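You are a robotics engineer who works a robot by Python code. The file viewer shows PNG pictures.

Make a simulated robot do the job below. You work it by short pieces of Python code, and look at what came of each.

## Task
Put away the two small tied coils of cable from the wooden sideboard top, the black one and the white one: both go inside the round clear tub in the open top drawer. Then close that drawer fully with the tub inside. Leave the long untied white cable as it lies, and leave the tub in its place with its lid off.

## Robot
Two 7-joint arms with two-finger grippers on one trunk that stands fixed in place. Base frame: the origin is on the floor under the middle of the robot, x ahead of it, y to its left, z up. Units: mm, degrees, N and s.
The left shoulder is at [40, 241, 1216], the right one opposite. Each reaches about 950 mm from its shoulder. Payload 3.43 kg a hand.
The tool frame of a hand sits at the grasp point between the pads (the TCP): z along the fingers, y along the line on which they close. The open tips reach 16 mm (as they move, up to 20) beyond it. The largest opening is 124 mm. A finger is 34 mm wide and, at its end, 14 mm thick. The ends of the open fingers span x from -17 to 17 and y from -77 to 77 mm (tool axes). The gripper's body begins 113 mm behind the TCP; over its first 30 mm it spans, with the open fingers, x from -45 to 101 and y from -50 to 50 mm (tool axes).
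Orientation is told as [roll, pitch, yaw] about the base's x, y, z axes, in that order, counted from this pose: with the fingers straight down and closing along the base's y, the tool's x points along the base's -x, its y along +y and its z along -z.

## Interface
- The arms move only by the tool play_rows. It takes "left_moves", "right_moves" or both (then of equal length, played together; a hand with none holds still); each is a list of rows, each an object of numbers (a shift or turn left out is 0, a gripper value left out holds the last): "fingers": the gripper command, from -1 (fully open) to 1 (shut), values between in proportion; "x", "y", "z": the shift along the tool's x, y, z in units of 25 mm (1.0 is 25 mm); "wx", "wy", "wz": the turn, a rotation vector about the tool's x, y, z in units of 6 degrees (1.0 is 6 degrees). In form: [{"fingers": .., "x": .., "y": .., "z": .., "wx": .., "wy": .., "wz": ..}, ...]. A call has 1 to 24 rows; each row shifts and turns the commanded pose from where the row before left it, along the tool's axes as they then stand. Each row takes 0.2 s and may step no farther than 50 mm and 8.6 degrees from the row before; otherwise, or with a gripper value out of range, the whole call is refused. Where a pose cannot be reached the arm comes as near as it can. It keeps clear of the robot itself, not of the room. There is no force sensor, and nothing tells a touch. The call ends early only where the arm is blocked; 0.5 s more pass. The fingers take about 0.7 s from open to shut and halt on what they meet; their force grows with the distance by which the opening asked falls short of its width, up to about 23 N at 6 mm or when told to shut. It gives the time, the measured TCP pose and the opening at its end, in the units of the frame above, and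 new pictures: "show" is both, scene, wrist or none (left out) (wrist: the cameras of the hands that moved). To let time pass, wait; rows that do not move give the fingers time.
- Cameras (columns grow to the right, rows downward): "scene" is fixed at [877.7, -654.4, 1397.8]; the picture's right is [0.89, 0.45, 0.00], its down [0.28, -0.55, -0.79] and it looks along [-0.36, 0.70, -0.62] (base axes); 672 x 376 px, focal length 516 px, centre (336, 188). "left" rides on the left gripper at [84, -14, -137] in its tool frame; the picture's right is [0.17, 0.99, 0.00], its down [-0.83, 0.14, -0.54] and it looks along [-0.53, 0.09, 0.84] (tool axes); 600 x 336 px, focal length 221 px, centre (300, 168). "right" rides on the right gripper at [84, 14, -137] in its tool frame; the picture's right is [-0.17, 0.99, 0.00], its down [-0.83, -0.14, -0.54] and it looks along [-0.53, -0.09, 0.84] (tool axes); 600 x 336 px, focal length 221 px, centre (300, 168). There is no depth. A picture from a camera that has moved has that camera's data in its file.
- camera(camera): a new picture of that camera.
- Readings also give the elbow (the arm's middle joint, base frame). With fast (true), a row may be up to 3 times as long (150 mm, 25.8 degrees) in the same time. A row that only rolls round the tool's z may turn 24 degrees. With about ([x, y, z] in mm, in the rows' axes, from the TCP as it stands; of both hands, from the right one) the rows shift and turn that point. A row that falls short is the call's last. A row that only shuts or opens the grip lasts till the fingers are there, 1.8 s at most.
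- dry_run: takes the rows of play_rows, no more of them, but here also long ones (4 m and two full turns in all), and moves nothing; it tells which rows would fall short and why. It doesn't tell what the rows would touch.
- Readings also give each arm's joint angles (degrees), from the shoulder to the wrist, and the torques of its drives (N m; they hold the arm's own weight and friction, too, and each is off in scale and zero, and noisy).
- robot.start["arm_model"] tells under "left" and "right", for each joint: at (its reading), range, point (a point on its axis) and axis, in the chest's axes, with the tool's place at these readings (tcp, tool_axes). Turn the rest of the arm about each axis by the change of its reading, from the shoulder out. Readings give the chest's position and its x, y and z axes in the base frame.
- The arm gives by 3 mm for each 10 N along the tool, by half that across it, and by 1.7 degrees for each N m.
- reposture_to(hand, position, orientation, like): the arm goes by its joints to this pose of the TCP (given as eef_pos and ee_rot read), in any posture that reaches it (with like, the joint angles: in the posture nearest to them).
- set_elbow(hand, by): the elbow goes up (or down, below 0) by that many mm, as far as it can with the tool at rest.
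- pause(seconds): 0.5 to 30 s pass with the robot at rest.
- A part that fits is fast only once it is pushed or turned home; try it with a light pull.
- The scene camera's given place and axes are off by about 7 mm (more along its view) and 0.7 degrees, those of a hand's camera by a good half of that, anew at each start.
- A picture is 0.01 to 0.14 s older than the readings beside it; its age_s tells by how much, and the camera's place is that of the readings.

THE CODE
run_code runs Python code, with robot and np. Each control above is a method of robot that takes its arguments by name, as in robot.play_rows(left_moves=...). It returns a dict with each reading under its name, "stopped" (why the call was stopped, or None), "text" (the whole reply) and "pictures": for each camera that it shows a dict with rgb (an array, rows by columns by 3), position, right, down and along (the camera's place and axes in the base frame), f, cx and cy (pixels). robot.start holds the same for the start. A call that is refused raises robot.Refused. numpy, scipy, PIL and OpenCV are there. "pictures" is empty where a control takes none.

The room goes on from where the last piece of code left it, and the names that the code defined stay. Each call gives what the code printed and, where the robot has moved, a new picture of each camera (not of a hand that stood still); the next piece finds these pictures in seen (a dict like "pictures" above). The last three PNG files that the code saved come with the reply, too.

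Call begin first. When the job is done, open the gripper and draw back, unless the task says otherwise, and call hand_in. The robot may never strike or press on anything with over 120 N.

Request:
begin()

```text
The code runs in /workdir/runs/start0.
t: 0.0
left_eef_pos: [603.2, 277.3, 962.8]
left_ee_rot: [0.0, -0.1, 0.0]
left_grip_width: 123.8
left_joint angles: [74.7, 40.9, -67.0, 83.5, 121.5, -126.2, 83.6]
left_joint torques: [18.7, 3.18, 12.33, 1.77, 0.0, 0.02, -0.06]
left_elbow: [326.7, 461.1, 1148.6]
right_eef_pos: [486.6, -186.1, 948.3]
right_ee_rot: [-0.1, 0.0, 0.0]
right_grip_width: 124.0
right_joint angles: [75.2, 43.7, -75.0, 110.6, 123.2, -121.3, 106.6]
right_joint torques: [28.03, 4.71, 11.89, -1.83, -0.1, 0.0, 0.11]
right_elbow: [319.4, -473.1, 1148.8]
chest position: [-0.3, -0.3, 1216.5]
chest axes: [[1.0, 0.0, 0.0], [0.0, 1.0, 0.0], [0.0, 0.0, 1.0]]
at 0 s; pictures: scene, right, left
```

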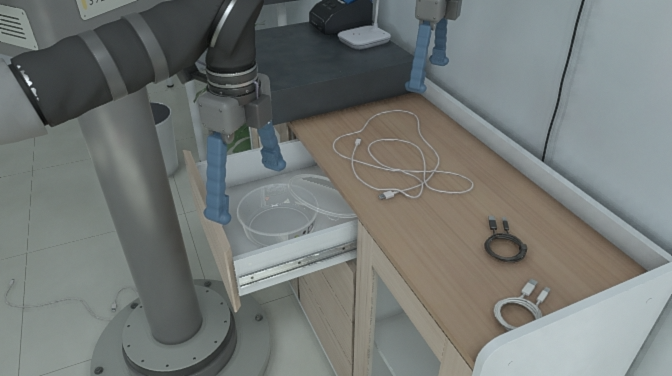

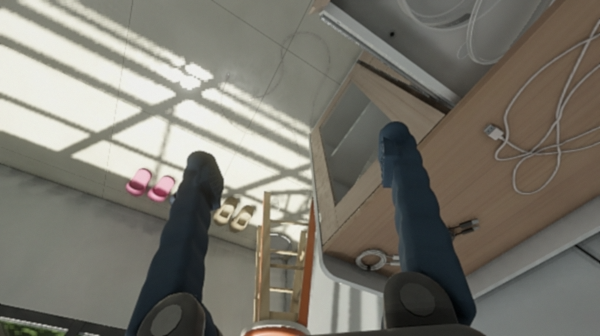

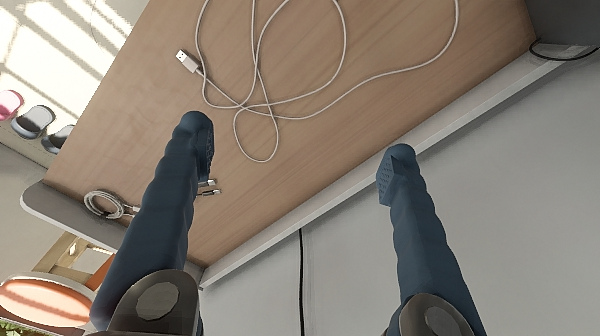

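```python
import numpy as np, cv2
from PIL import Image
print(robot.start.keys())
for k,v in robot.start['pictures'].items():
    print(k,{a:(b if a!='rgb' else b.shape) for a,b in v.items()})
print(robot.start['arm_model'])
def save(p,name,s=2,crop=None):
    im=p['rgb']
    if crop: 
        x0,y0,x1,y1=crop; im=im[y0:y1,x0:x1]
    Image.fromarray(im.astype(np.uint8)).resize((im.shape[1]*s,im.shape[0]*s),Image.LANCZOS).save(name)
S0=robot.start['pictures']
save(S0['scene'],'a.png',2)
save(S0['scene'],'b.png',5,(170,130,400,330))
save(S0['scene'],'c.png',6,(450,200,620,360))
```

```text
dict_keys(['stopped', 'text', 't', 'left_eef_pos', 'left_ee_rot', 'left_grip_width', 'left_joint angles', 'left_joint torques', 'left_elbow', 'right_eef_pos', 'right_ee_rot', 'right_grip_width', 'right_joint angles', 'right_joint torques', 'right_elbow', 'chest position', 'chest axes', 'pictures', 'arm_model'])
scene {'position': array([ 877.7, -654.4, 1397.8]), 'right': array([0.892, 0.452, 0.   ]), 'down': array([ 0.2781, -0.5487, -0.7884]), 'along': array([-0.3564,  0.7033, -0.6152]), 'f': 516.5, 'cx': 336.0, 'cy': 188.0, 'age_s': 0.041, 'rgb': (376, 672, 3)}
right {'position': array([ 403.2, -171.8, 1085.4]), 'right': array([1.663e-01, 9.860e-01, 7.000e-04]), 'down': array([ 0.8307, -0.1405,  0.5387]), 'along': array([ 0.5312, -0.089 , -0.8425]), 'f': 221.0, 'cx': 300.0, 'cy': 168.0, 'age_s': 0.036, 'rgb': (336, 600, 3)}
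left {'position': array([ 517.8,  263.7, 1098.5]), 'right': array([-1.671e-01,  9.860e-01, -9.000e-04]), 'down': array([0.8303, 0.1412, 0.5391]), 'along': array([ 0.5318,  0.0894, -0.8422]), 'f': 221.0, 'cx': 300.0, 'cy': 168.0, 'age_s': 0.034, 'rgb': (336, 600, 3)}
{'left': {'at': [74.69, 40.94, -67.02, 83.47, 121.48, -126.22, 83.56], 'range': [[-66.0, 170.0], [-23.0, 147.0], [-147.0, 147.0], [2.0, 144.0], [-164.0, 164.0], [-164.0, 164.0], [-172.0, 172.0]], 'point': [[40.0, 168.3, 0.0], [40.0, 241.2, 0.0], [120.1, 313.3, -21.9], [328.2, 459.6, -66.3], [429.7, 416.7, -52.7], [602.4, 277.3, -9.0], [602.4, 277.3, -64.0]], 'axis': [[0.0, -1.0, 0.0], [0.2641, 0.0, 0.9645], [-0.7285, -0.6553, 0.1995], [0.0036, -0.2948, -0.9555], [-0.7634, 0.6164, -0.1931], [-0.8605, -0.0976, 0.5], [-0.0002, 0.0002, 1.0]], 'slides': [False, False, False, False, False, False, False], 'tcp': [602.4, 277.2, -254.0], 'tool_axes': [[-1.0, -0.0006, -0.0002], [-0.0006, 1.0, -0.0002], [0.0002, -0.0002, -1.0]]}, 'right': {'at': [75.19, 43.68, -74.97, 110.58, 123.23, -121.31, 106.6], 'range': [[-66.0, 170.0], [-23.0, 147.0], [-147.0, 147.0], [2.0, 144.0], [-164.0, 164.0], [-164.0, 164.0], [-172.0, 172.0]], 'point': [[40.0, -168.4, 0.0], [40.0, -241.3, 0.0], [116.8, -317.1, -20.3], [318.3, -472.4, -65.2], [391.3, -389.5, -54.8], [486.3, -186.6, -23.2], [486.3, -186.6, -78.2]], 'axis': [[0.0, -1.0, 0.0], [-0.2556, 0.0, -0.9668], [0.6991, -0.6907, -0.1849], [0.0738, -0.1875, 0.9795], [0.4201, 0.8966, 0.14], [0.8302, 0.2469, -0.4998], [0.0003, 0.0004, -1.0]], 'slides': [False, False, False, False, False, False, False], 'tcp': [486.4, -186.5, -268.2], 'tool_axes': [[-1.0, 0.0008, -0.0003], [0.0008, 1.0, 0.0004], [0.0003, 0.0004, -1.0]]}}
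at 0 s; pictures: a.png, b.png, c.png
```

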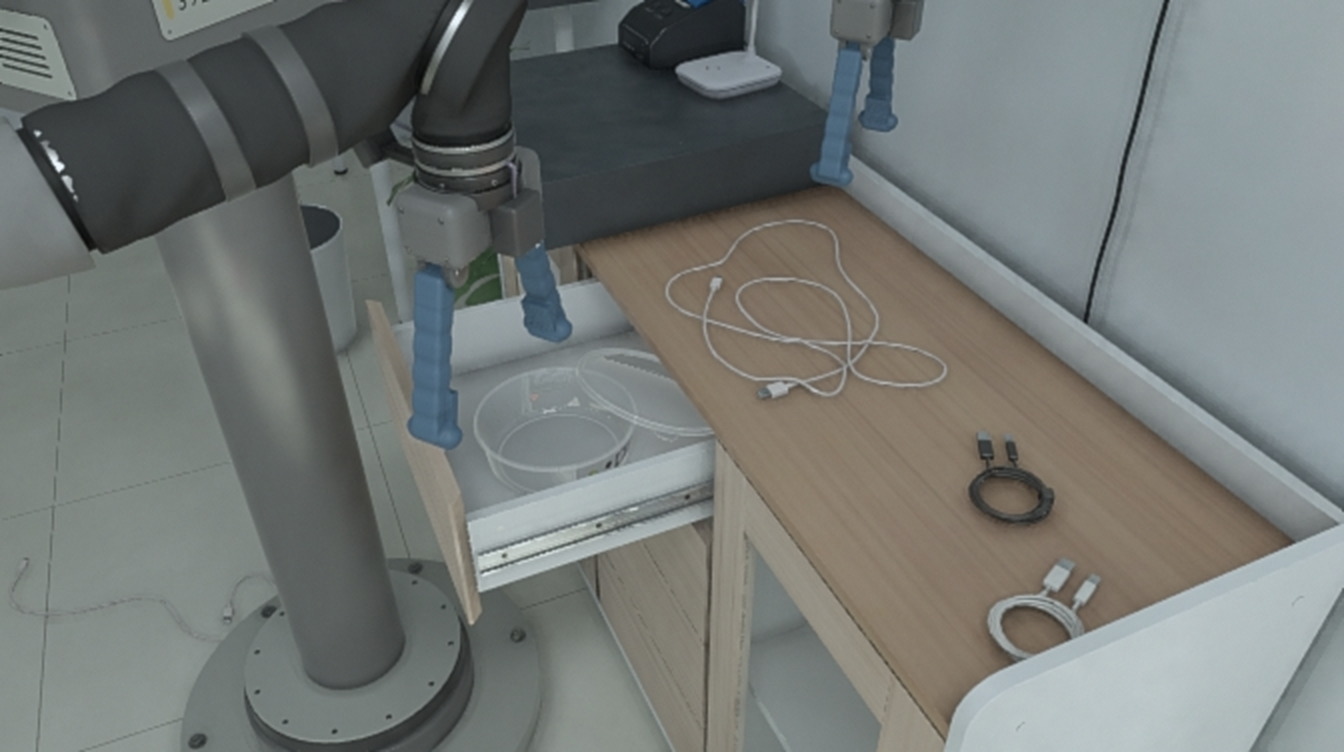

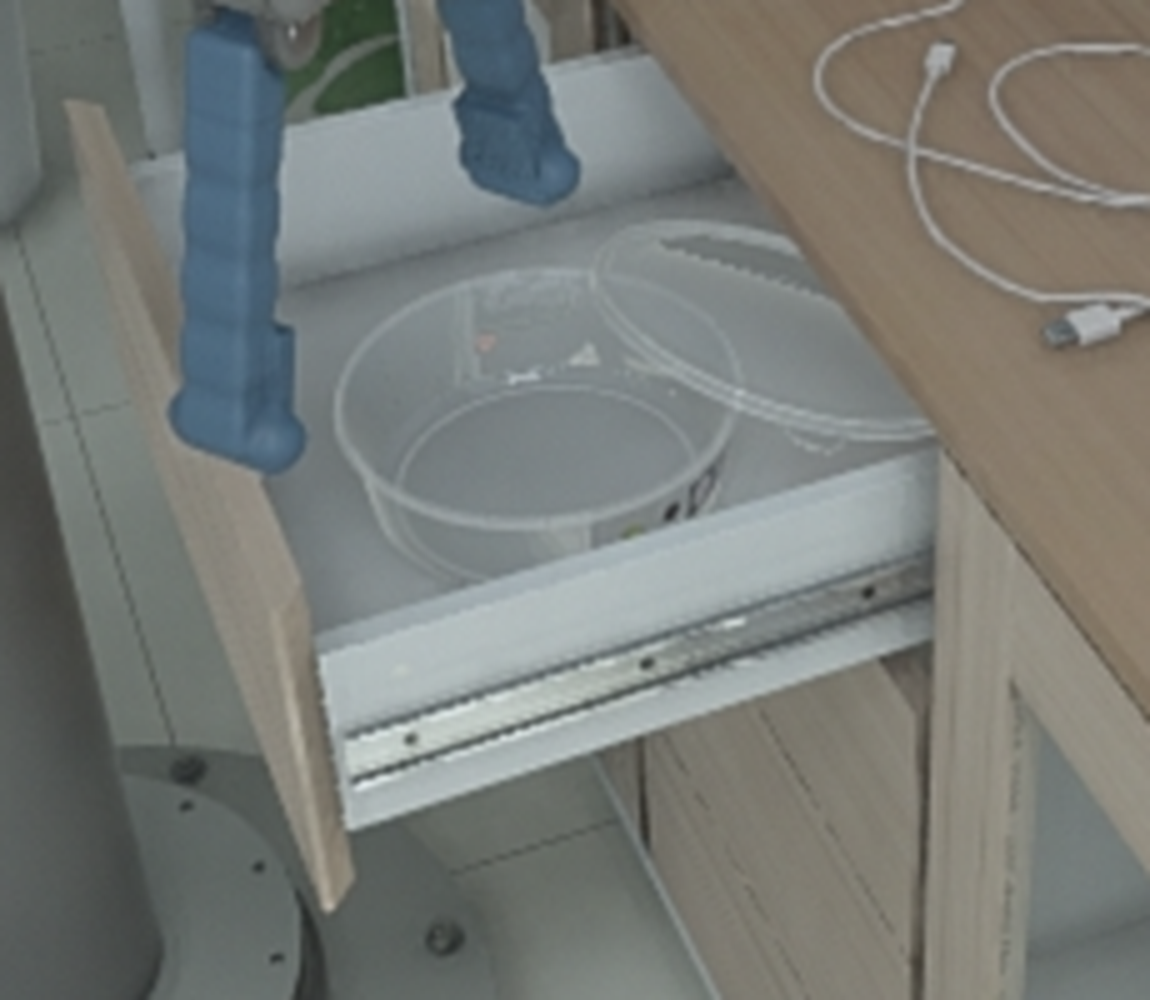

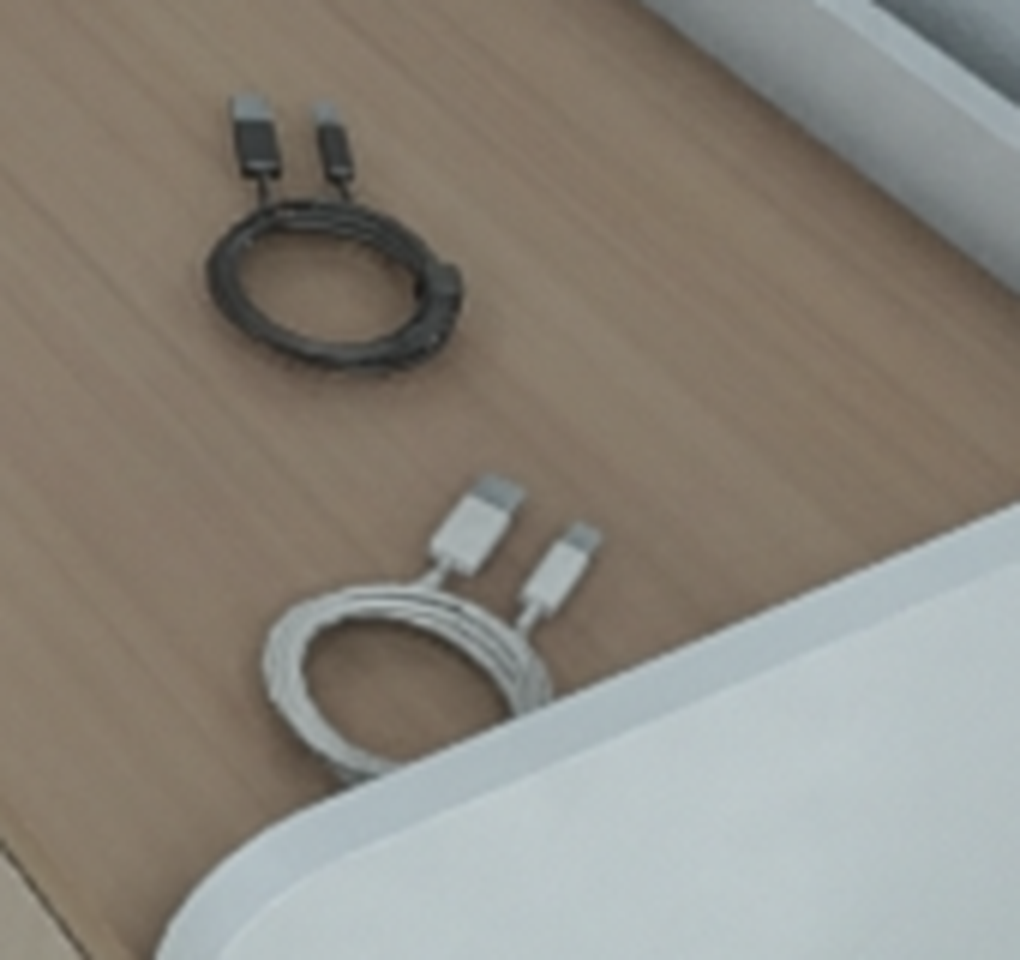

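```python
from scipy.spatial.transform import Rotation as Rot
def ray(p,u,v):
    d=p['along']+p['right']*(u-p['cx'])/p['f']+p['down']*(v-p['cy'])/p['f']
    return np.array(p['position'],float),d/np.linalg.norm(d)
def tri(*obs):
    A=np.zeros((3,3));b=np.zeros(3);rs=[]
    for p,u,v in obs:
        o,d=ray(p,u,v);M=np.eye(3)-np.outer(d,d);A+=M;b+=M@o;rs.append((o,M))
    x=np.linalg.solve(A,b)
    return x.round(1),[round(float(np.linalg.norm(M@(x-o))),1) for o,M in rs]
def onz(p,u,v,z):
    o,d=ray(p,u,v);return (o+d*(z-o[2])/d[2]).round(1)
def proj(p,X):
    d=np.array(X,float)-p['position'];z=d@p['along']
    return np.array([p['cx']+p['f']*(d@p['right'])/z,p['cy']+p['f']*(d@p['down'])/z]).round(1)
sc,R_,L_=S0['scene'],S0['right'],S0['left']
print('usb',tri((sc,386,195),(R_,494,132),(L_,187,61)))
print('cross',tri((sc,424,182),(R_,540,152),(L_,243,108)))
print('white coil',tri((sc,517,314),(R_,372,260),(L_,103,204)))
save(R_,'a.png',2);save(L_,'b.png',2)
```

```text
usb (array([594.8, 112.8, 749.9]), [6.8, 3.9, 9.1])
cross (array([647.8, 195.1, 749.2]), [7.8, 7.8, 7.1])
white coil (array([892.5, -81.5, 759.2]), [4.6, 1.6, 5.8])
at 0 s; pictures: a.png, b.png
```

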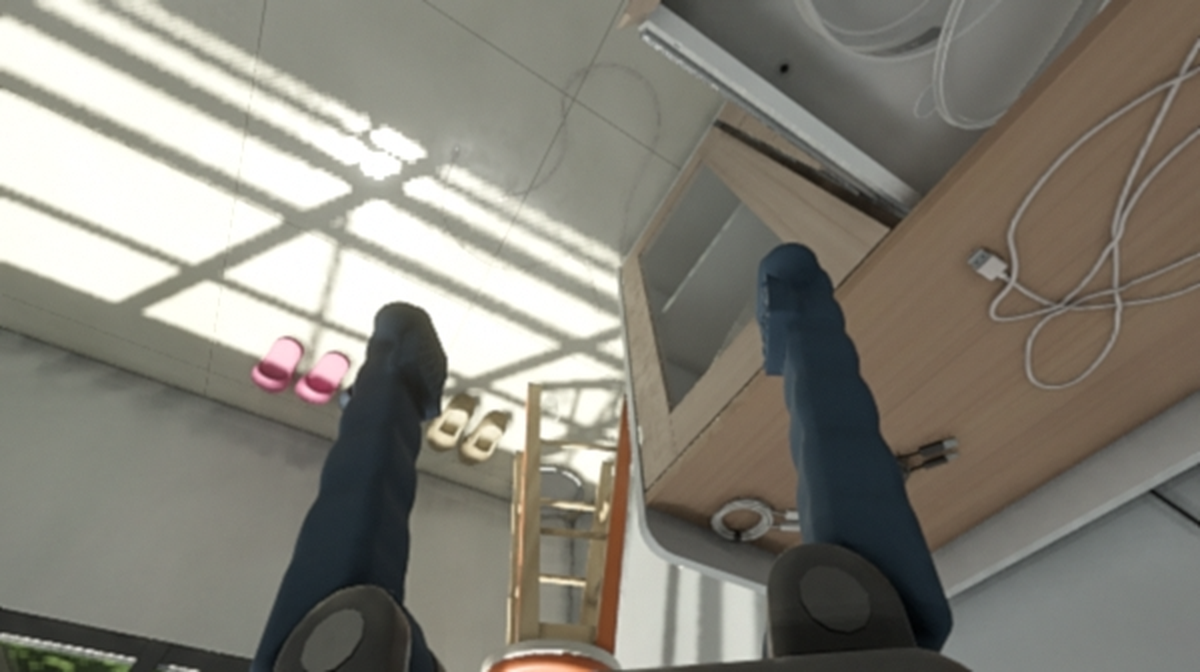

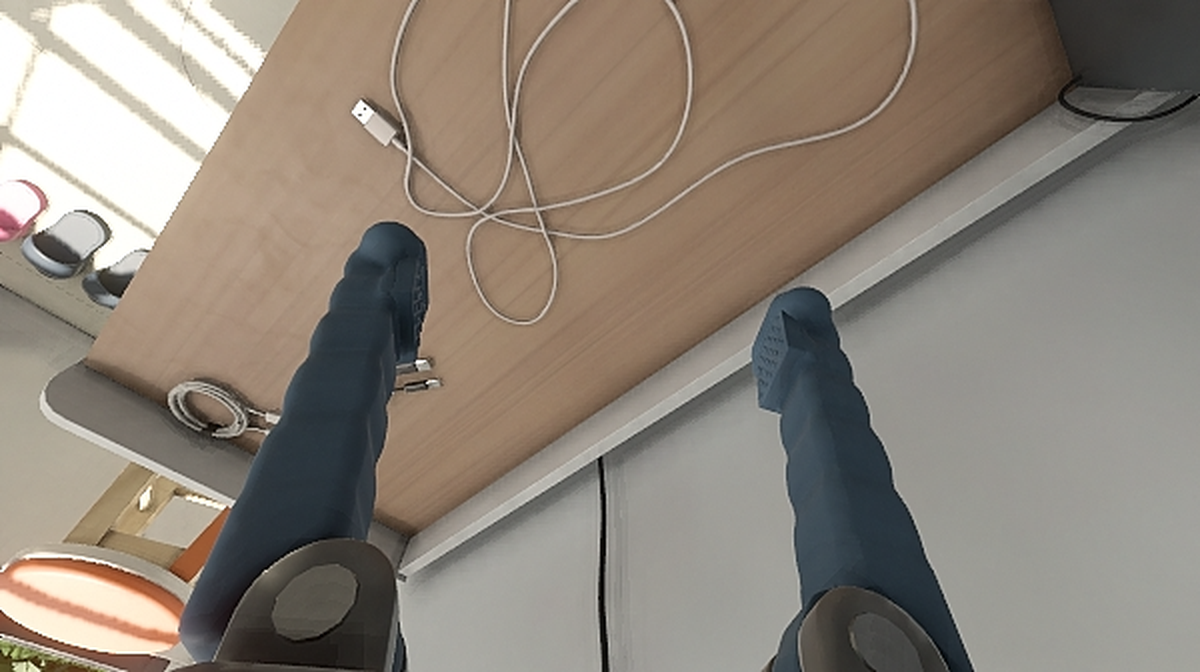

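```python
for n,(u,v) in dict(FL=(289,123),FR=(473,367),BL=(420,93),BR=(645,271),blk=(505,247),wht=(517,314),drawR=(359,220)).items():
    print(n,onz(sc,u,v,750))
print('R FR',onz(R_,323,251,750),onz(R_,445,114,750),onz(R_,560,0,750))
print('L',onz(L_,42,180,750),onz(L_,149,0,750),onz(L_,206,267,750),onz(L_,537,39,750))
print('drawer side top front',tri((sc,234,261),(R_,328,6)), tri((sc,357,221),(R_,459,101)))
for z in (660,680,700,720,740):
    print(z,'tub',onz(sc,278,209,z),onz(sc,237,212,z),onz(sc,318,206,z),'front top',onz(sc,184,151,z),onz(sc,229,249,z))
```

```text
FL [284.4 263.6 750. ]
FR [ 860.6 -192.8  750. ]
BL [516.1 554.9 750. ]
BR [1071.5  118.8  750. ]
blk [847.6  69.9 750. ]
wht [897.  -70.5 750. ]
drawR [585.6  18.2 750. ]
R FR [ 854.1 -192.3  750. ] [553.8  32.2 750. ] [428.8 143.9 750. ]
L [ 849.2 -188.7  750. ] [521.9  71.1 750. ] [1083.7  108.9  750. ] [478.1 584.1 750. ]
drawer side top front (array([ 386.4, -124. ,  676.7]), [2.7, 2.7]) (array([556.8,  82.3, 690.8]), [5.4, 5.4])
660 tub [370.2  64.  660. ] [295.4  14.7 660. ] [444. 113. 660.] front top [ 34.1 150.6 660. ] [348.2 -86.9 660. ]
680 tub [383.9  44.5 680. ] [311.2  -3.4 680. ] [455.7  92.2 680. ] front top [ 57.  128.7 680. ] [ 362.5 -102.2  680. ]
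700 tub [397.7  25.  700. ] [327.  -21.5 700. ] [467.5  71.4 700. ] front top [ 79.9 106.9 700. ] [ 376.9 -117.6  700. ]
720 tub [411.4   5.6 720. ] [342.8 -39.7 720. ] [479.3  50.6 720. ] front top [102.7  85.1 720. ] [ 391.3 -133.   720. ]
740 tub [425.2 -13.9 740. ] [358.5 -57.8 740. ] [491.   29.8 740. ] front top [125.6  63.3 740. ] [ 405.6 -148.4  740. ]
at 0 s; pictures: none, as the robot has not moved
```

```python
R0=np.diag([-1.,1,-1])
ST={k:v for k,v in robot.start.items()}
def upd(r):
    for k,v in r.items():
        if k not in('pictures',): ST[k]=v
    return r
def rpy2R(a): return Rot.from_euler('xyz',a,degrees=True).as_matrix()@R0
def R2rpy(R): return Rot.from_matrix(R@R0.T).as_euler('xyz',degrees=True)
def pose(h): return np.array(ST[h+'_eef_pos'],float),rpy2R(ST[h+'_ee_rot'])
def Rdir(az,el,roll=0):
    # fingers point to azimuth az, el degrees below horizontal; roll 0: closing axis horizontal; camera (tool x) on the lower/robot side
    return Rot.from_euler('z',az,degrees=True).as_matrix()@Rot.from_euler('y',-(90-el),degrees=True).as_matrix()@R0@Rot.from_euler('z',roll,degrees=True).as_matrix()
def mkrows(p0,Ra,p1,Rb,step=30,rstep=7,f=None,nmin=1):
    p0=np.array(p0,float);p1=np.array(p1,float)
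    rv=Rot.from_matrix(Ra.T@Rb).as_rotvec()
    n=max(nmin,int(np.ceil(np.linalg.norm(p1-p0)/step)),int(np.ceil(np.degrees(np.linalg.norm(rv))/rstep)))
    rows=[];R=Ra.copy();dR=Rot.from_rotvec(rv/n).as_matrix()
    for i in range(n):
        d=R.T@((p1-p0)/n)/25;w=np.degrees(rv/n)/6
        r=dict(x=float(d[0]),y=float(d[1]),z=float(d[2]),wx=float(w[0]),wy=float(w[1]),wz=float(w[2]))
        if f is not None:r['fingers']=float(f)
        rows.append(r);R=R@dR
    return rows
def rep(h):
    print(h,'pos',ST[h+'_eef_pos'],'rot',ST[h+'_ee_rot'],'w',ST[h+'_grip_width'],'q',ST[h+'_joint angles'],'elb',ST[h+'_elbow'],'tq',ST[h+'_joint torques'],'stopped',ST.get('stopped'))
def move(h,p,R=None,step=30,rstep=7,f=None,show=None,quiet=False,nmin=1):
    p0,Ra=pose(h)
    if R is None:R=Ra
    rows=mkrows(p0,Ra,p,R,step,rstep,f,nmin)
    for i in range(0,len(rows),24):
        kw={h+'_moves':rows[i:i+24]}
        if show and i+24>=len(rows):kw['show']=show
        r=upd(robot.play_rows(**kw))
        if r['stopped']:
            print('STOPPED',r['stopped']);break
    if not quiet:rep(h)
    return r
def dry(h,*wps):
    p0,Ra=pose(h);rows=[]
    for p,R in wps:
        rows+=mkrows(p0,Ra,p,R,100,20);p0,Ra=np.array(p,float),R
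    r=robot.dry_run(**{h+'_moves':rows});print(r['text']);return r
def grip(h,f,show=None):
    kw={h+'_moves':[dict(fingers=float(f))]}
    if show:kw['show']=show
    r=upd(robot.play_rows(**kw));rep(h);return r
AM=robot.start['arm_model'];CH=np.array([0,0,1216.5])
def fk(h,q):
    m=AM[h];T=np.eye(4);pts=[]
    for i in range(7):
        a=np.array(m['axis'][i]);a/=np.linalg.norm(a);p=np.array(m['point'][i])
        pts.append(T[:3,:3]@p+T[:3,3]+CH)
        Ri=Rot.from_rotvec(a*np.radians(q[i]-m['at'][i])).as_matrix()
        Ti=np.eye(4);Ti[:3,:3]=Ri;Ti[:3,3]=p-Ri@p;T=T@Ti
    return T[:3,:3]@np.array(m['tcp'])+T[:3,3]+CH,T[:3,:3]@np.array(m['tool_axes']).T,np.array(pts)
print(Rdir(10,60).round(2))
r=dry('right',([680,-110,930],Rdir(10,80)))
print(r.keys())
r=dry('right',([750,-110,900],Rdir(10,55)))
```

```text
[[-0.85 -0.17  0.49]
 [-0.15  0.98  0.09]
 [-0.5   0.   -0.87]]
every row is in reach
dict_keys(['stopped', 'text', 'every row is in reach', 'pictures'])
every row is in reach
at 0 s; pictures: scene
```

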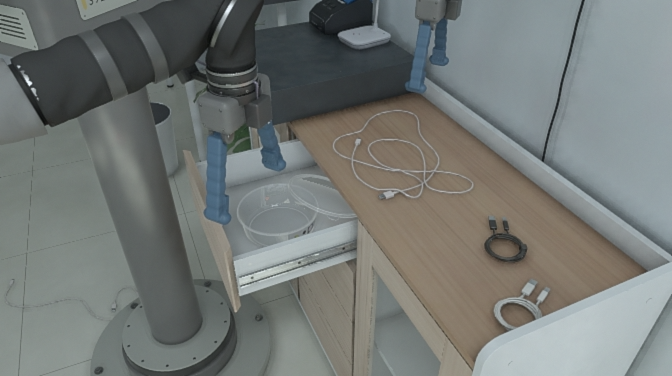

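```python
r=move('right',[700,-60,920],Rdir(15,78),show='both')
P1=r['pictures']['right'];save(P1,'a.png',2)
```

```text
right pos [698.2, -61.5, 922.6] rot [0.2, -11.8, 15.0] w 124.0 q [73.0, 11.3, -65.9, 60.9, 93.8, -107.3, 62.9] elb [391.5, -282.3, 1122.4] tq [37.23, 2.83, 9.71, 0.17, -0.22, 0.24, 0.07] stopped None
at 2 s; pictures: scene, right, a.png
```

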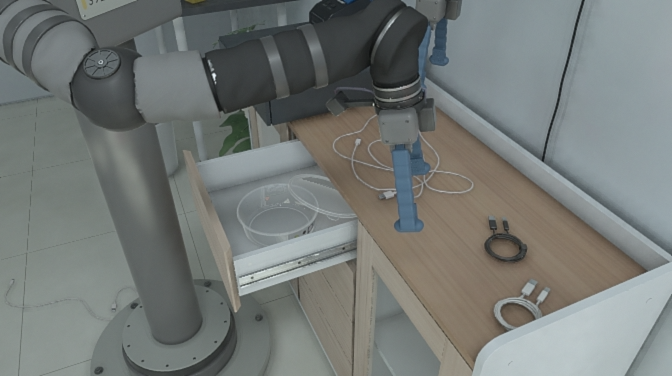

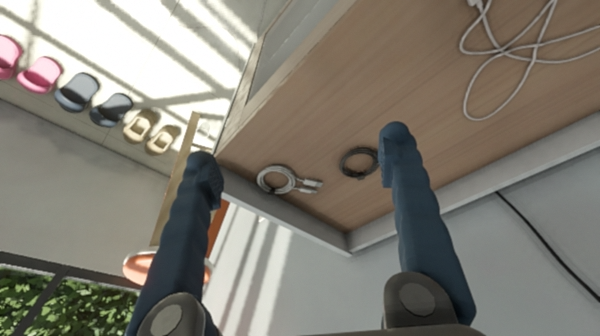

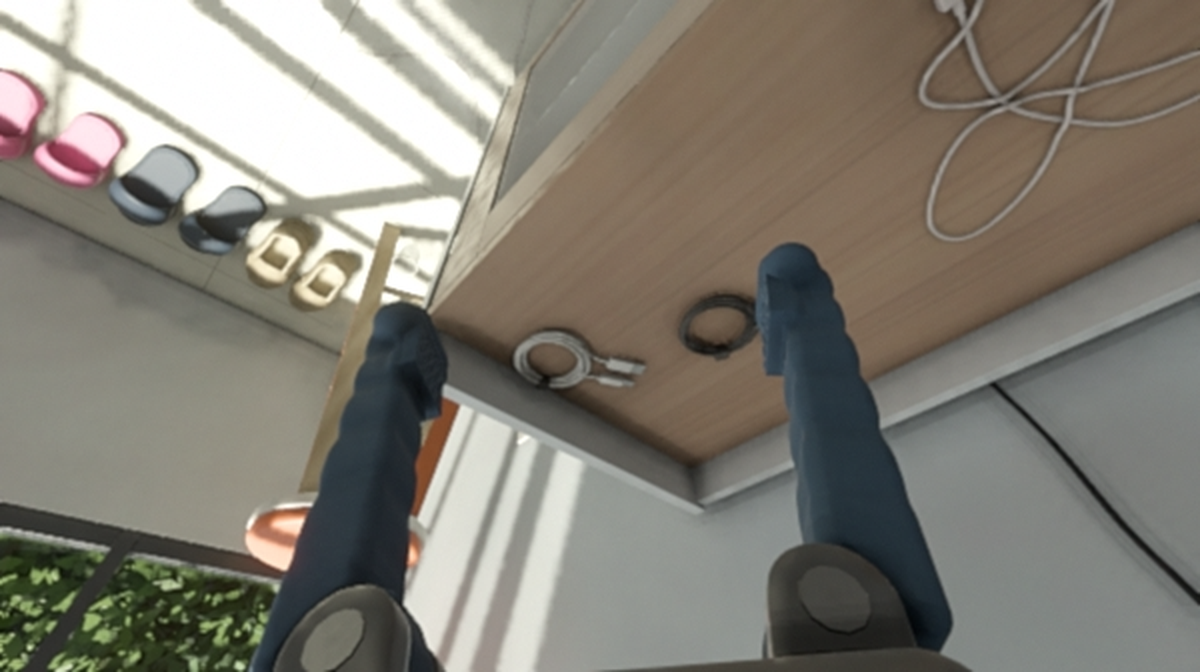

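```python
print('white',tri((sc,517,314),(P1,276.5,180)),tri((R_,372,260),(P1,276.5,180)),tri((L_,104,204),(P1,276.5,180)))
print('black',tri((sc,505,247),(P1,360,162.5)))
print('loop tip',tri((sc,472,186),(P1,473,120),(L_,264,162),(R_,524,194)))
print('back corner top',tri((sc,671,263),(P1,352,255),(L_,200,288)))
print('back corner bottom',tri((sc,646,271),(P1,347,233),(L_,206,267)))
for z in (750,760,770):
    print(z,onz(P1,276.5,180,z),onz(P1,360,162.5,z),onz(P1,216,156,z),onz(P1,347,233,z))
save(P1,'a.png',6,(200,120,400,270))
save(r['pictures']['scene'],'b.png',5,(170,130,400,330))
```

```text
white (array([895.9, -79.1, 757.5]), [1.6, 1.6]) (array([890.2, -80.4, 761.6]), [0.6, 0.6]) (array([887.1, -80. , 760.5]), [2.5, 2.5])
black (array([847.4,  68.8, 750.2]), [0.7, 0.7])
loop tip (array([749.4, 228. , 740.6]), [3.4, 2.3, 7.5, 7.9])
back corner top (array([1097.4,  108.3,  799.1]), [6.9, 7.3, 2.4])
back corner bottom (array([1073.3,  106.7,  758.7]), [3.6, 7.4, 5.5])
750 [902.2 -80.1 750. ] [846.9  68.2 750. ] [ 848.2 -183.7  750. ] [1094.5  106.8  750. ]
760 [891.3 -80.  760. ] [837.9  63.2 760. ] [ 839.1 -180.   760. ] [1076.9  100.4  760. ]
770 [880.4 -79.9 770. ] [828.9  58.1 770. ] [ 830.1 -176.3  770. ] [1059.3   94.   770. ]
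at 2 s; pictures: a.png, b.png
```

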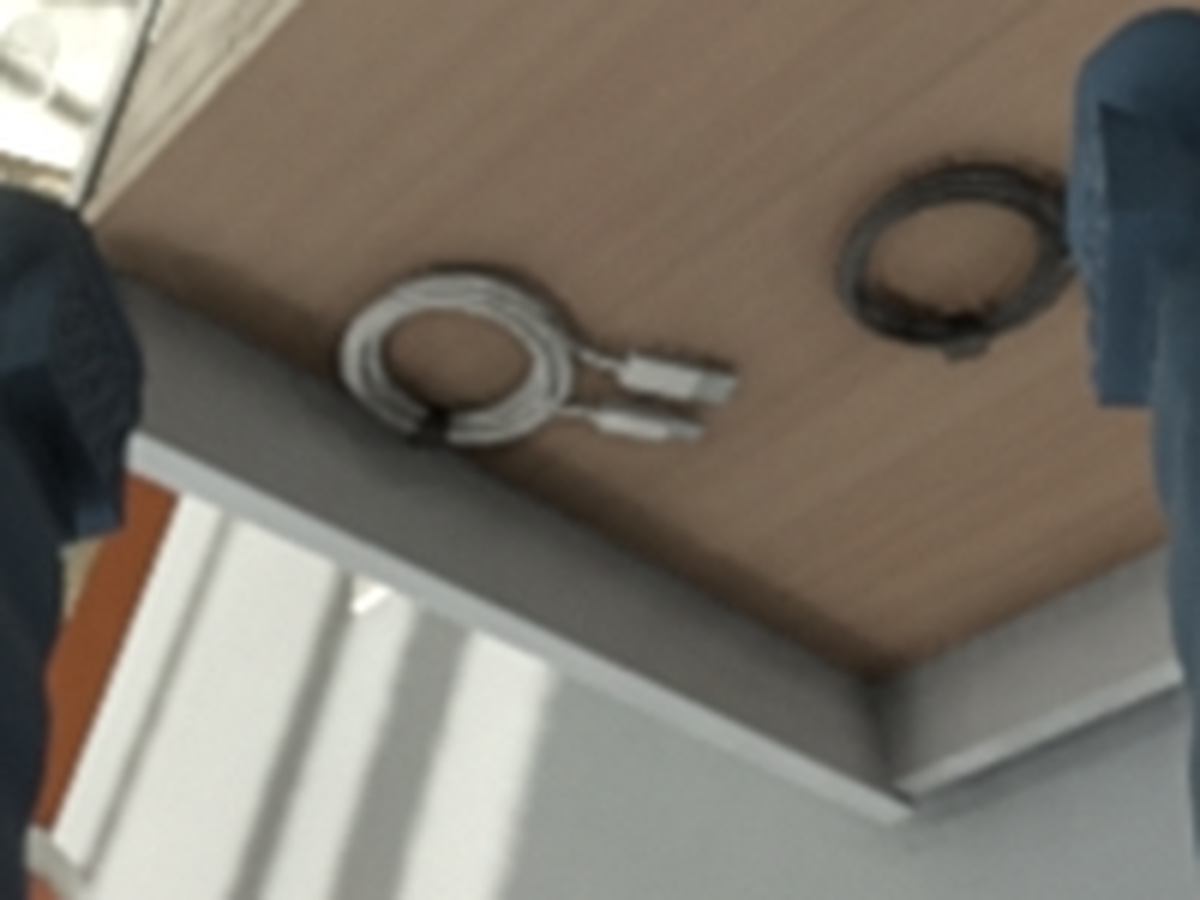

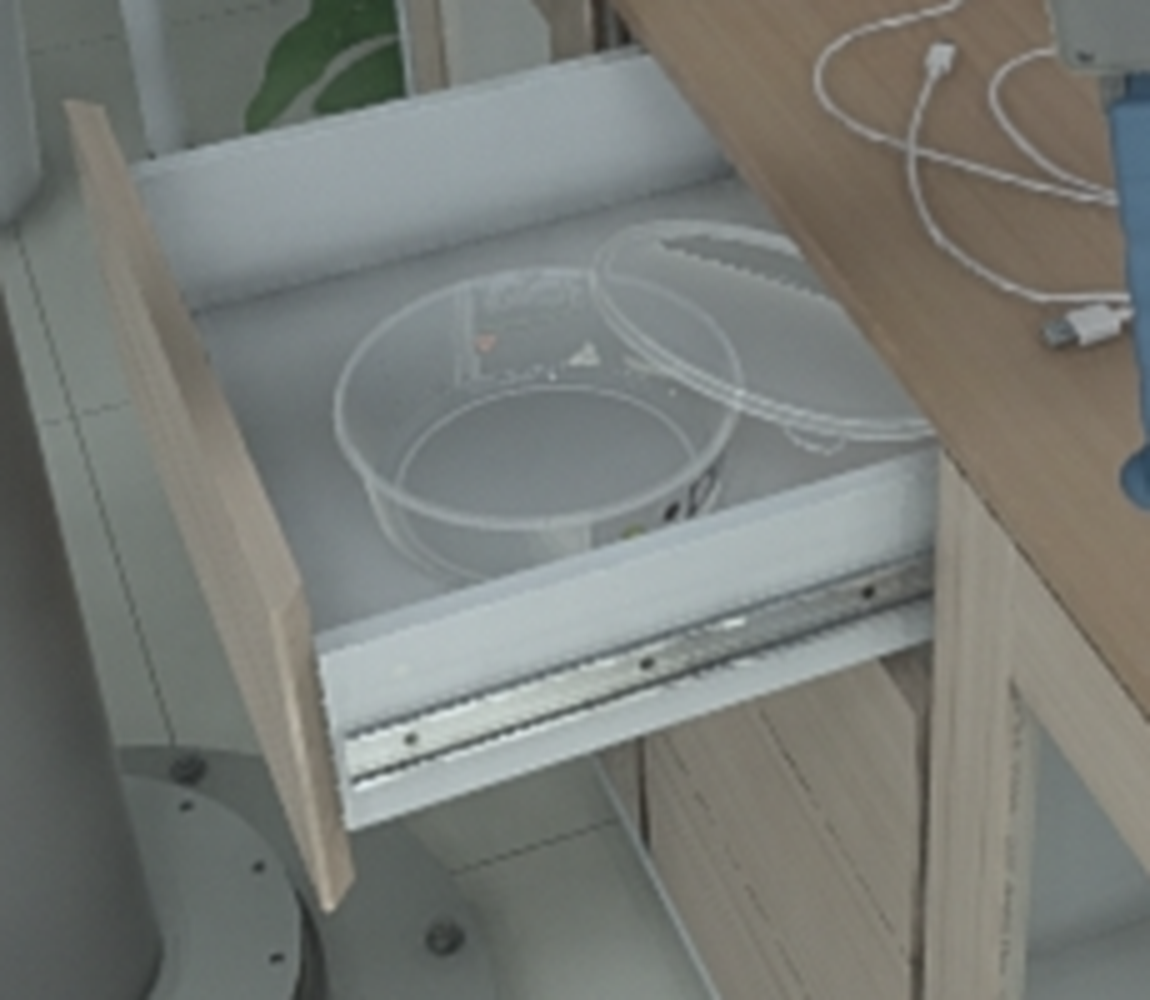

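```python
SHR=np.array([40,-241.3,1216.5]);SHL=np.array([40,241.2,1216.5])
u=np.array([893,-80,772])-SHR;print(np.linalg.norm(u));u/=np.linalg.norm(u)
az=np.degrees(np.arctan2(u[1],u[0]));el=np.degrees(np.arcsin(-u[2]));print(az,el)
for roll in (0,):
  for d in (930,940,945,950,960):
    print(roll,d);dry('right',([740,-100,880],Rdir(az,45,roll)),(SHR+u*d,Rdir(az,el,roll)))
for s in (1,-1):
    print('roll',s);dry('right',([740,-100,900],Rdir(az,55,0)),([740,-100,900],Rdir(az,55,90*s)),([740,-100,900],Rdir(az,55,180*s)),(SHR+u*940,Rdir(az,el,180)))
```

```text
975.2983851109362
10.708040206887993 27.113713161152653
0 930
every row is in reach
0 940
every row is in reach
0 945
every row is in reach
0 950
right hand would fall short: row 4 (row 4: the arm is stretched; short by 6.0 mm and 0.0 degrees; no clear posture reaches the last pose from here)
0 960
right hand would fall short: row 4 (row 4: the arm is stretched; short by 17.0 mm and 2.0 degrees; no clear posture reaches the last pose from here)
roll 1
right hand would fall short: row 11, 12, 13, 14 (row 11: the arm would meet the robot's body; short by 1.0 mm and 12.0 degrees; another posture of the arm reaches the last pose)
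roll -1
every row is in reach
at 2 s; pictures: scene
```

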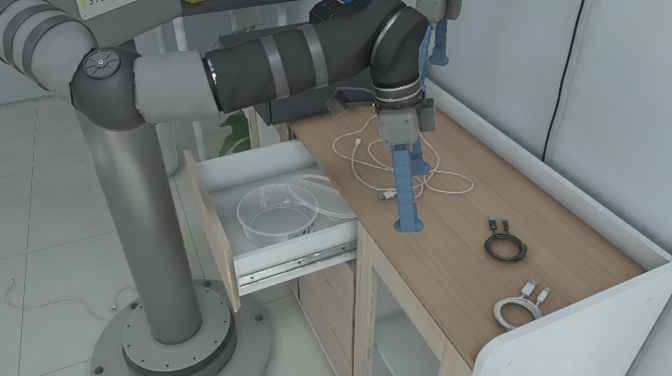

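```python
V=[R_,P1]
r=move('right',[740,-100,900],Rdir(az,60,0),show='wrist');V.append(r['pictures']['right'])
r=move('right',[740,-100,900],Rdir(az,55,-90),show='wrist');V.append(r['pictures']['right'])
r=move('right',[740,-100,900],Rdir(az,50,-179),show='wrist');V.append(r['pictures']['right'])
save(V[2],'a.png',2);save(V[3],'b.png',2);save(V[4],'c.png',2)
```

```text
right pos [740.8, -99.4, 896.9] rot [0.2, -30.3, 10.4] w 124.0 q [65.7, 20.1, -65.4, 72.3, 70.7, -85.9, 61.8] elb [365.6, -337.2, 1083.0] tq [35.13, 3.96, 10.46, 0.54, -0.54, 0.47, 0.15] stopped None
right pos [740.6, -99.6, 899.8] rot [-35.0, 0.2, 100.8] w 124.0 q [70.3, 24.1, -76.5, 77.0, 68.8, -76.5, -23.5] elb [370.4, -365.5, 1104.4] tq [36.15, 3.5, 11.33, -0.46, -0.72, 0.16, 0.1] stopped None
right pos [740.4, -99.2, 900.1] rot [-0.5, 39.9, -170.1] w 124.0 q [77.7, 26.9, -91.3, 81.0, 64.9, -65.2, -104.6] elb [373.6, -380.5, 1142.8] tq [35.87, 3.29, 12.14, -2.1, -0.64, 0.27, 0.05] stopped None
at 10 s; pictures: scene, right, a.png, b.png, c.png
```

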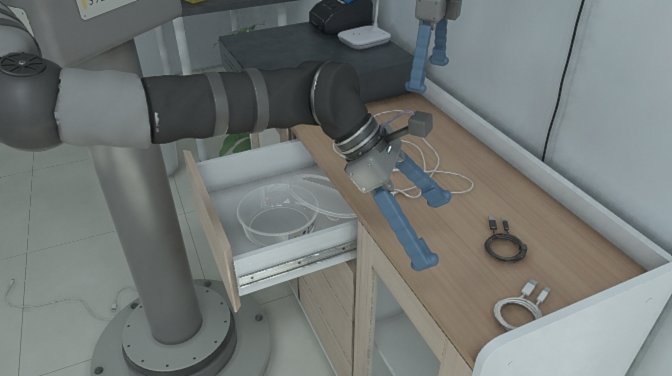

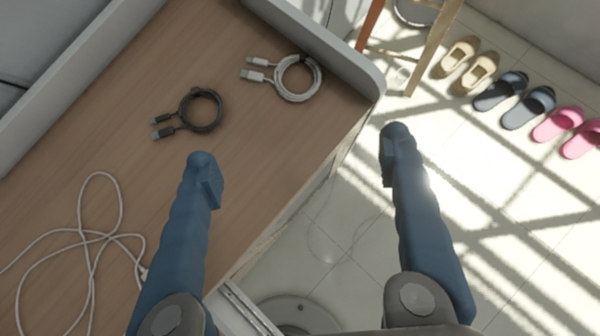

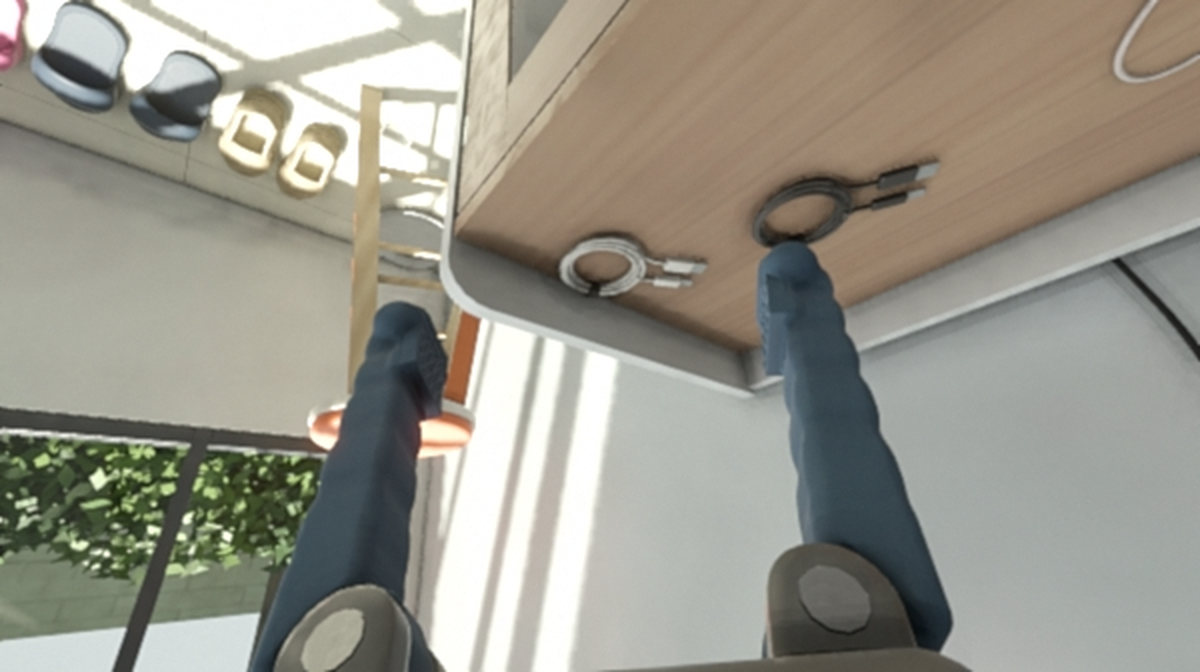

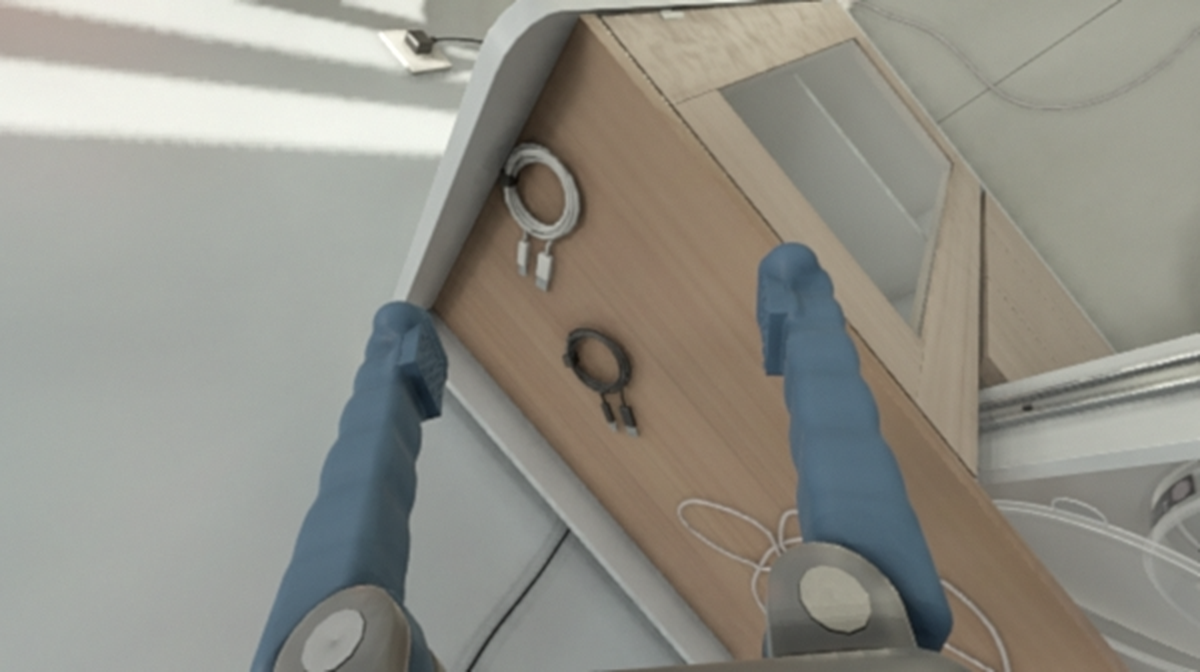

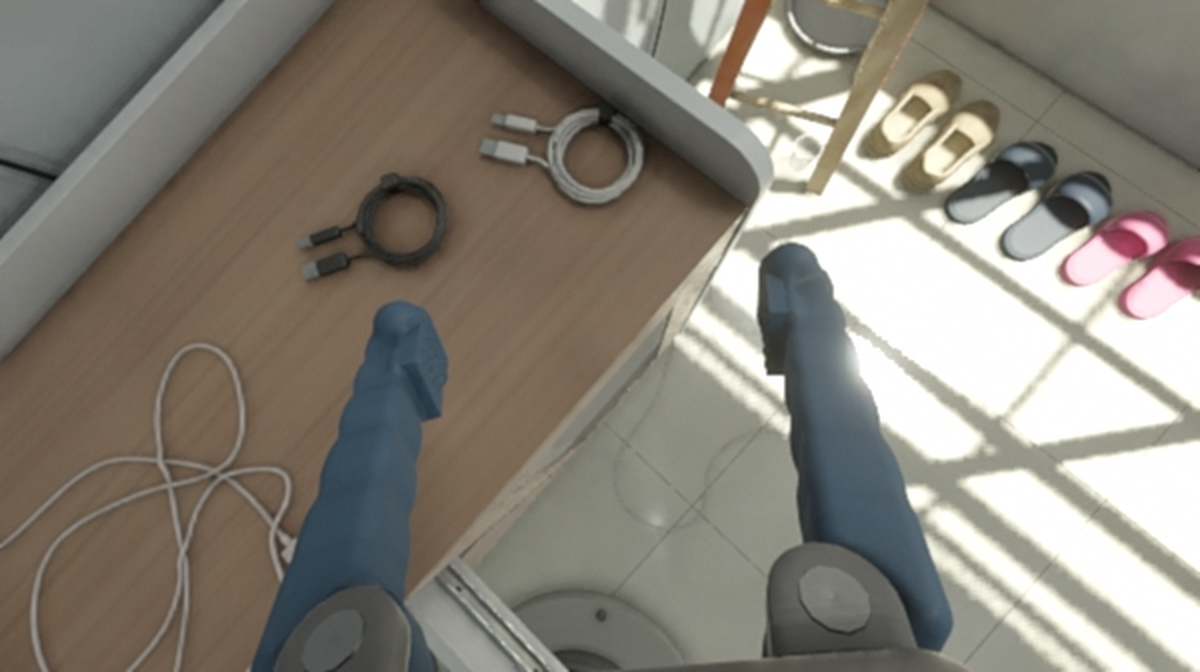

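```python
from scipy.optimize import least_squares
views={'v0':(V[0],'right'),'v1':(V[1],'right'),'v2':(V[2],'right'),'v3':(V[3],'right'),'v4':(V[4],'right'),'sc':(sc,'scene'),'l0':(L_,'left')}
OBS={
'wc':dict(v0=(372,260),v1=(276.3,179.7),v2=(301.5,132.5),v3=(270.5,95.5),v4=(297.7,78.3),sc=(517.7,314),l0=(104,204)),
'bc':dict(v1=(360.3,162.3),v2=(401,105.7),v3=(299.5,180.5),v4=(201.3,110.5),sc=(505.5,247.3)),
'wp':dict(v1=(322.7,184),v2=(353,133),v3=(271.5,144.7),v4=(240.3,73),sc=(534,280.3)),
'bp':dict(v2=(469,84),v3=(317,217.3),v4=(151.5,136.3),sc=(491.3,216.3),v0=(478,221.5),l0=(215.5,182)),
'FR':dict(v0=(323,251),v1=(215,156),v2=(228,117),v3=(290,8),v4=(374.5,103),l0=(42,181)),
'BR':dict(v1=(347,233),v2=(372,175),v3=(216.5,155),sc=(646,271),l0=(206,267)),
'usb':dict(sc=(379.7,197.3),v0=(486.5,126.5),l0=(179,52.5)),
'x1':dict(sc=(424,182.5),v0=(531,153),v1=(501,50),v4=(109.5,236.5),l0=(242.5,106.5)),
}
def corr(p,c):
    M=np.array([p['right'],p['down'],p['along']]).T
    M2=M@Rot.from_rotvec(np.radians(c[3:6])).as_matrix()
    q=dict(p);q['position']=np.array(p['position'])+M@c[:3];q['right'],q['down'],q['along']=M2.T;return q
def projf(p,X):
    d=np.array(X,float)-p['position'];z=d@p['along']
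    return np.array([p['cx']+p['f']*(d@p['right'])/z,p['cy']+p['f']*(d@p['down'])/z])
cams=['right','left','scene']
def BA():
    names=list(OBS)
    x0=np.concatenate([np.zeros(18)]+[tri(*[(views[k][0],*uv) for k,uv in OBS[n].items()])[0] for n in names])
    def res(x):
        C={c:x[6*i:6*i+6] for i,c in enumerate(cams)};out=[]
        cv={k:corr(p,C[c]) for k,(p,c) in views.items()}
        for j,n in enumerate(names):
            for k,uv in OBS[n].items(): out+=list((projf(cv[k],x[18+3*j:21+3*j])-uv)/0.7)
        for c in cams:
            s=(5,.5) if c=='scene' else (2.5,.3)
            out+=list(C[c][:3]/s[0])+list(C[c][3:]/s[1])
        return np.array(out)
    s=least_squares(res,x0,loss='soft_l1');x=s.x
    C={c:x[6*i:6*i+6] for i,c in enumerate(cams)}
    cov=np.linalg.inv(s.jac.T@s.jac);sd=np.sqrt(np.diag(cov))
    for c in cams:print(c,C[c].round(2))
    X={}
    for j,n in enumerate(names):
        X[n]=x[18+3*j:21+3*j];print(n,X[n].round(1),sd[18+3*j:21+3*j].round(1),{k:(projf(corr(views[k][0],C[views[k][1]]),X[n])-uv).round(1).tolist() for k,uv in OBS[n].items()})
    return C,X
C,X=BA()
```

```text
right [ 1.43 -1.29  0.16  0.13  0.46 -0.26]
left [-2.33  3.    6.75 -0.17  0.06  0.14]
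scene [-6.55 -1.71 -5.45  0.5  -0.11  0.5 ]
wc [887.9 -75.7 759.1] [2.  0.7 2.5] {'v0': [-1.0, -0.7], 'v1': [-0.0, -0.1], 'v2': [-0.4, 0.4], 'v3': [0.1, 2.1], 'v4': [0.2, -0.6], 'sc': [-0.5, -0.0], 'l0': [0.4, 0.3]}
bc [839.4  71.  753.2] [1.7 1.7 2.8] {'v1': [0.2, -0.1], 'v2': [-0.2, 0.2], 'v3': [0.2, 0.1], 'v4': [-0.1, -0.1], 'sc': [-0.2, 0.3]}
wp [898.9  13.5 754.8] [2.1 1.3 2.7] {'v1': [-0.0, -0.1], 'v2': [-0.2, -0.4], 'v3': [0.1, -0.2], 'v4': [0.1, -0.3], 'sc': [0.1, -0.7]}
bp [797.3 145.1 755.7] [1.5 1.9 2.7] {'v2': [-0.4, -0.7], 'v3': [-0.1, 0.5], 'v4': [0.0, -0.5], 'sc': [0.4, -0.7], 'v0': [0.2, -1.2], 'l0': [-0.5, 0.0]}
FR [ 854.6 -185.   749.3] [2.1 0.8 2.8] {'v0': [0.3, 0.7], 'v1': [-2.0, 3.4], 'v2': [-0.8, -0.4], 'v3': [0.4, 0.1], 'v4': [-0.8, -0.1], 'l0': [0.3, 0.0]}
BR [1062.5  102.9  764.5] [3.6 2.5 3.4] {'v1': [0.1, -0.1], 'v2': [0.6, 1.5], 'v3': [1.6, 2.8], 'sc': [0.4, 1.0], 'l0': [-5.2, -0.4]}
usb [582.  104.4 753.4] [1.3 1.6 2.7] {'sc': [-0.0, 0.4], 'v0': [0.2, 0.3], 'l0': [0.0, -0.2]}
x1 [644.2 192.2 753.4] [1.1 1.9 2.7] {'sc': [-0.5, -0.2], 'v0': [-0.7, -0.1], 'v1': [3.1, 0.1], 'v4': [0.6, -0.2], 'l0': [0.0, 0.6]}
at 10 s; pictures: none, as the robot has not moved
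```

```python
save(seen['scene'],'a.png',8,(370,170,470,280))
r=grip('right',1,show='both')
save(r['pictures']['right'],'b.png',6,(230,100,380,230))
save(L_,'c.png',5,(160,90,440,230))
```

```text
right pos [740.4, -99.2, 900.2] rot [-0.5, 39.9, -170.1] w 0.0 q [77.7, 26.9, -91.3, 81.0, 64.9, -65.2, -104.6] elb [373.6, -380.5, 1142.8] tq [35.1, 3.65, 12.07, -1.84, -0.79, 0.27, 0.11] stopped None
at 12 s; pictures: scene, right, a.png, b.png, c.png
```

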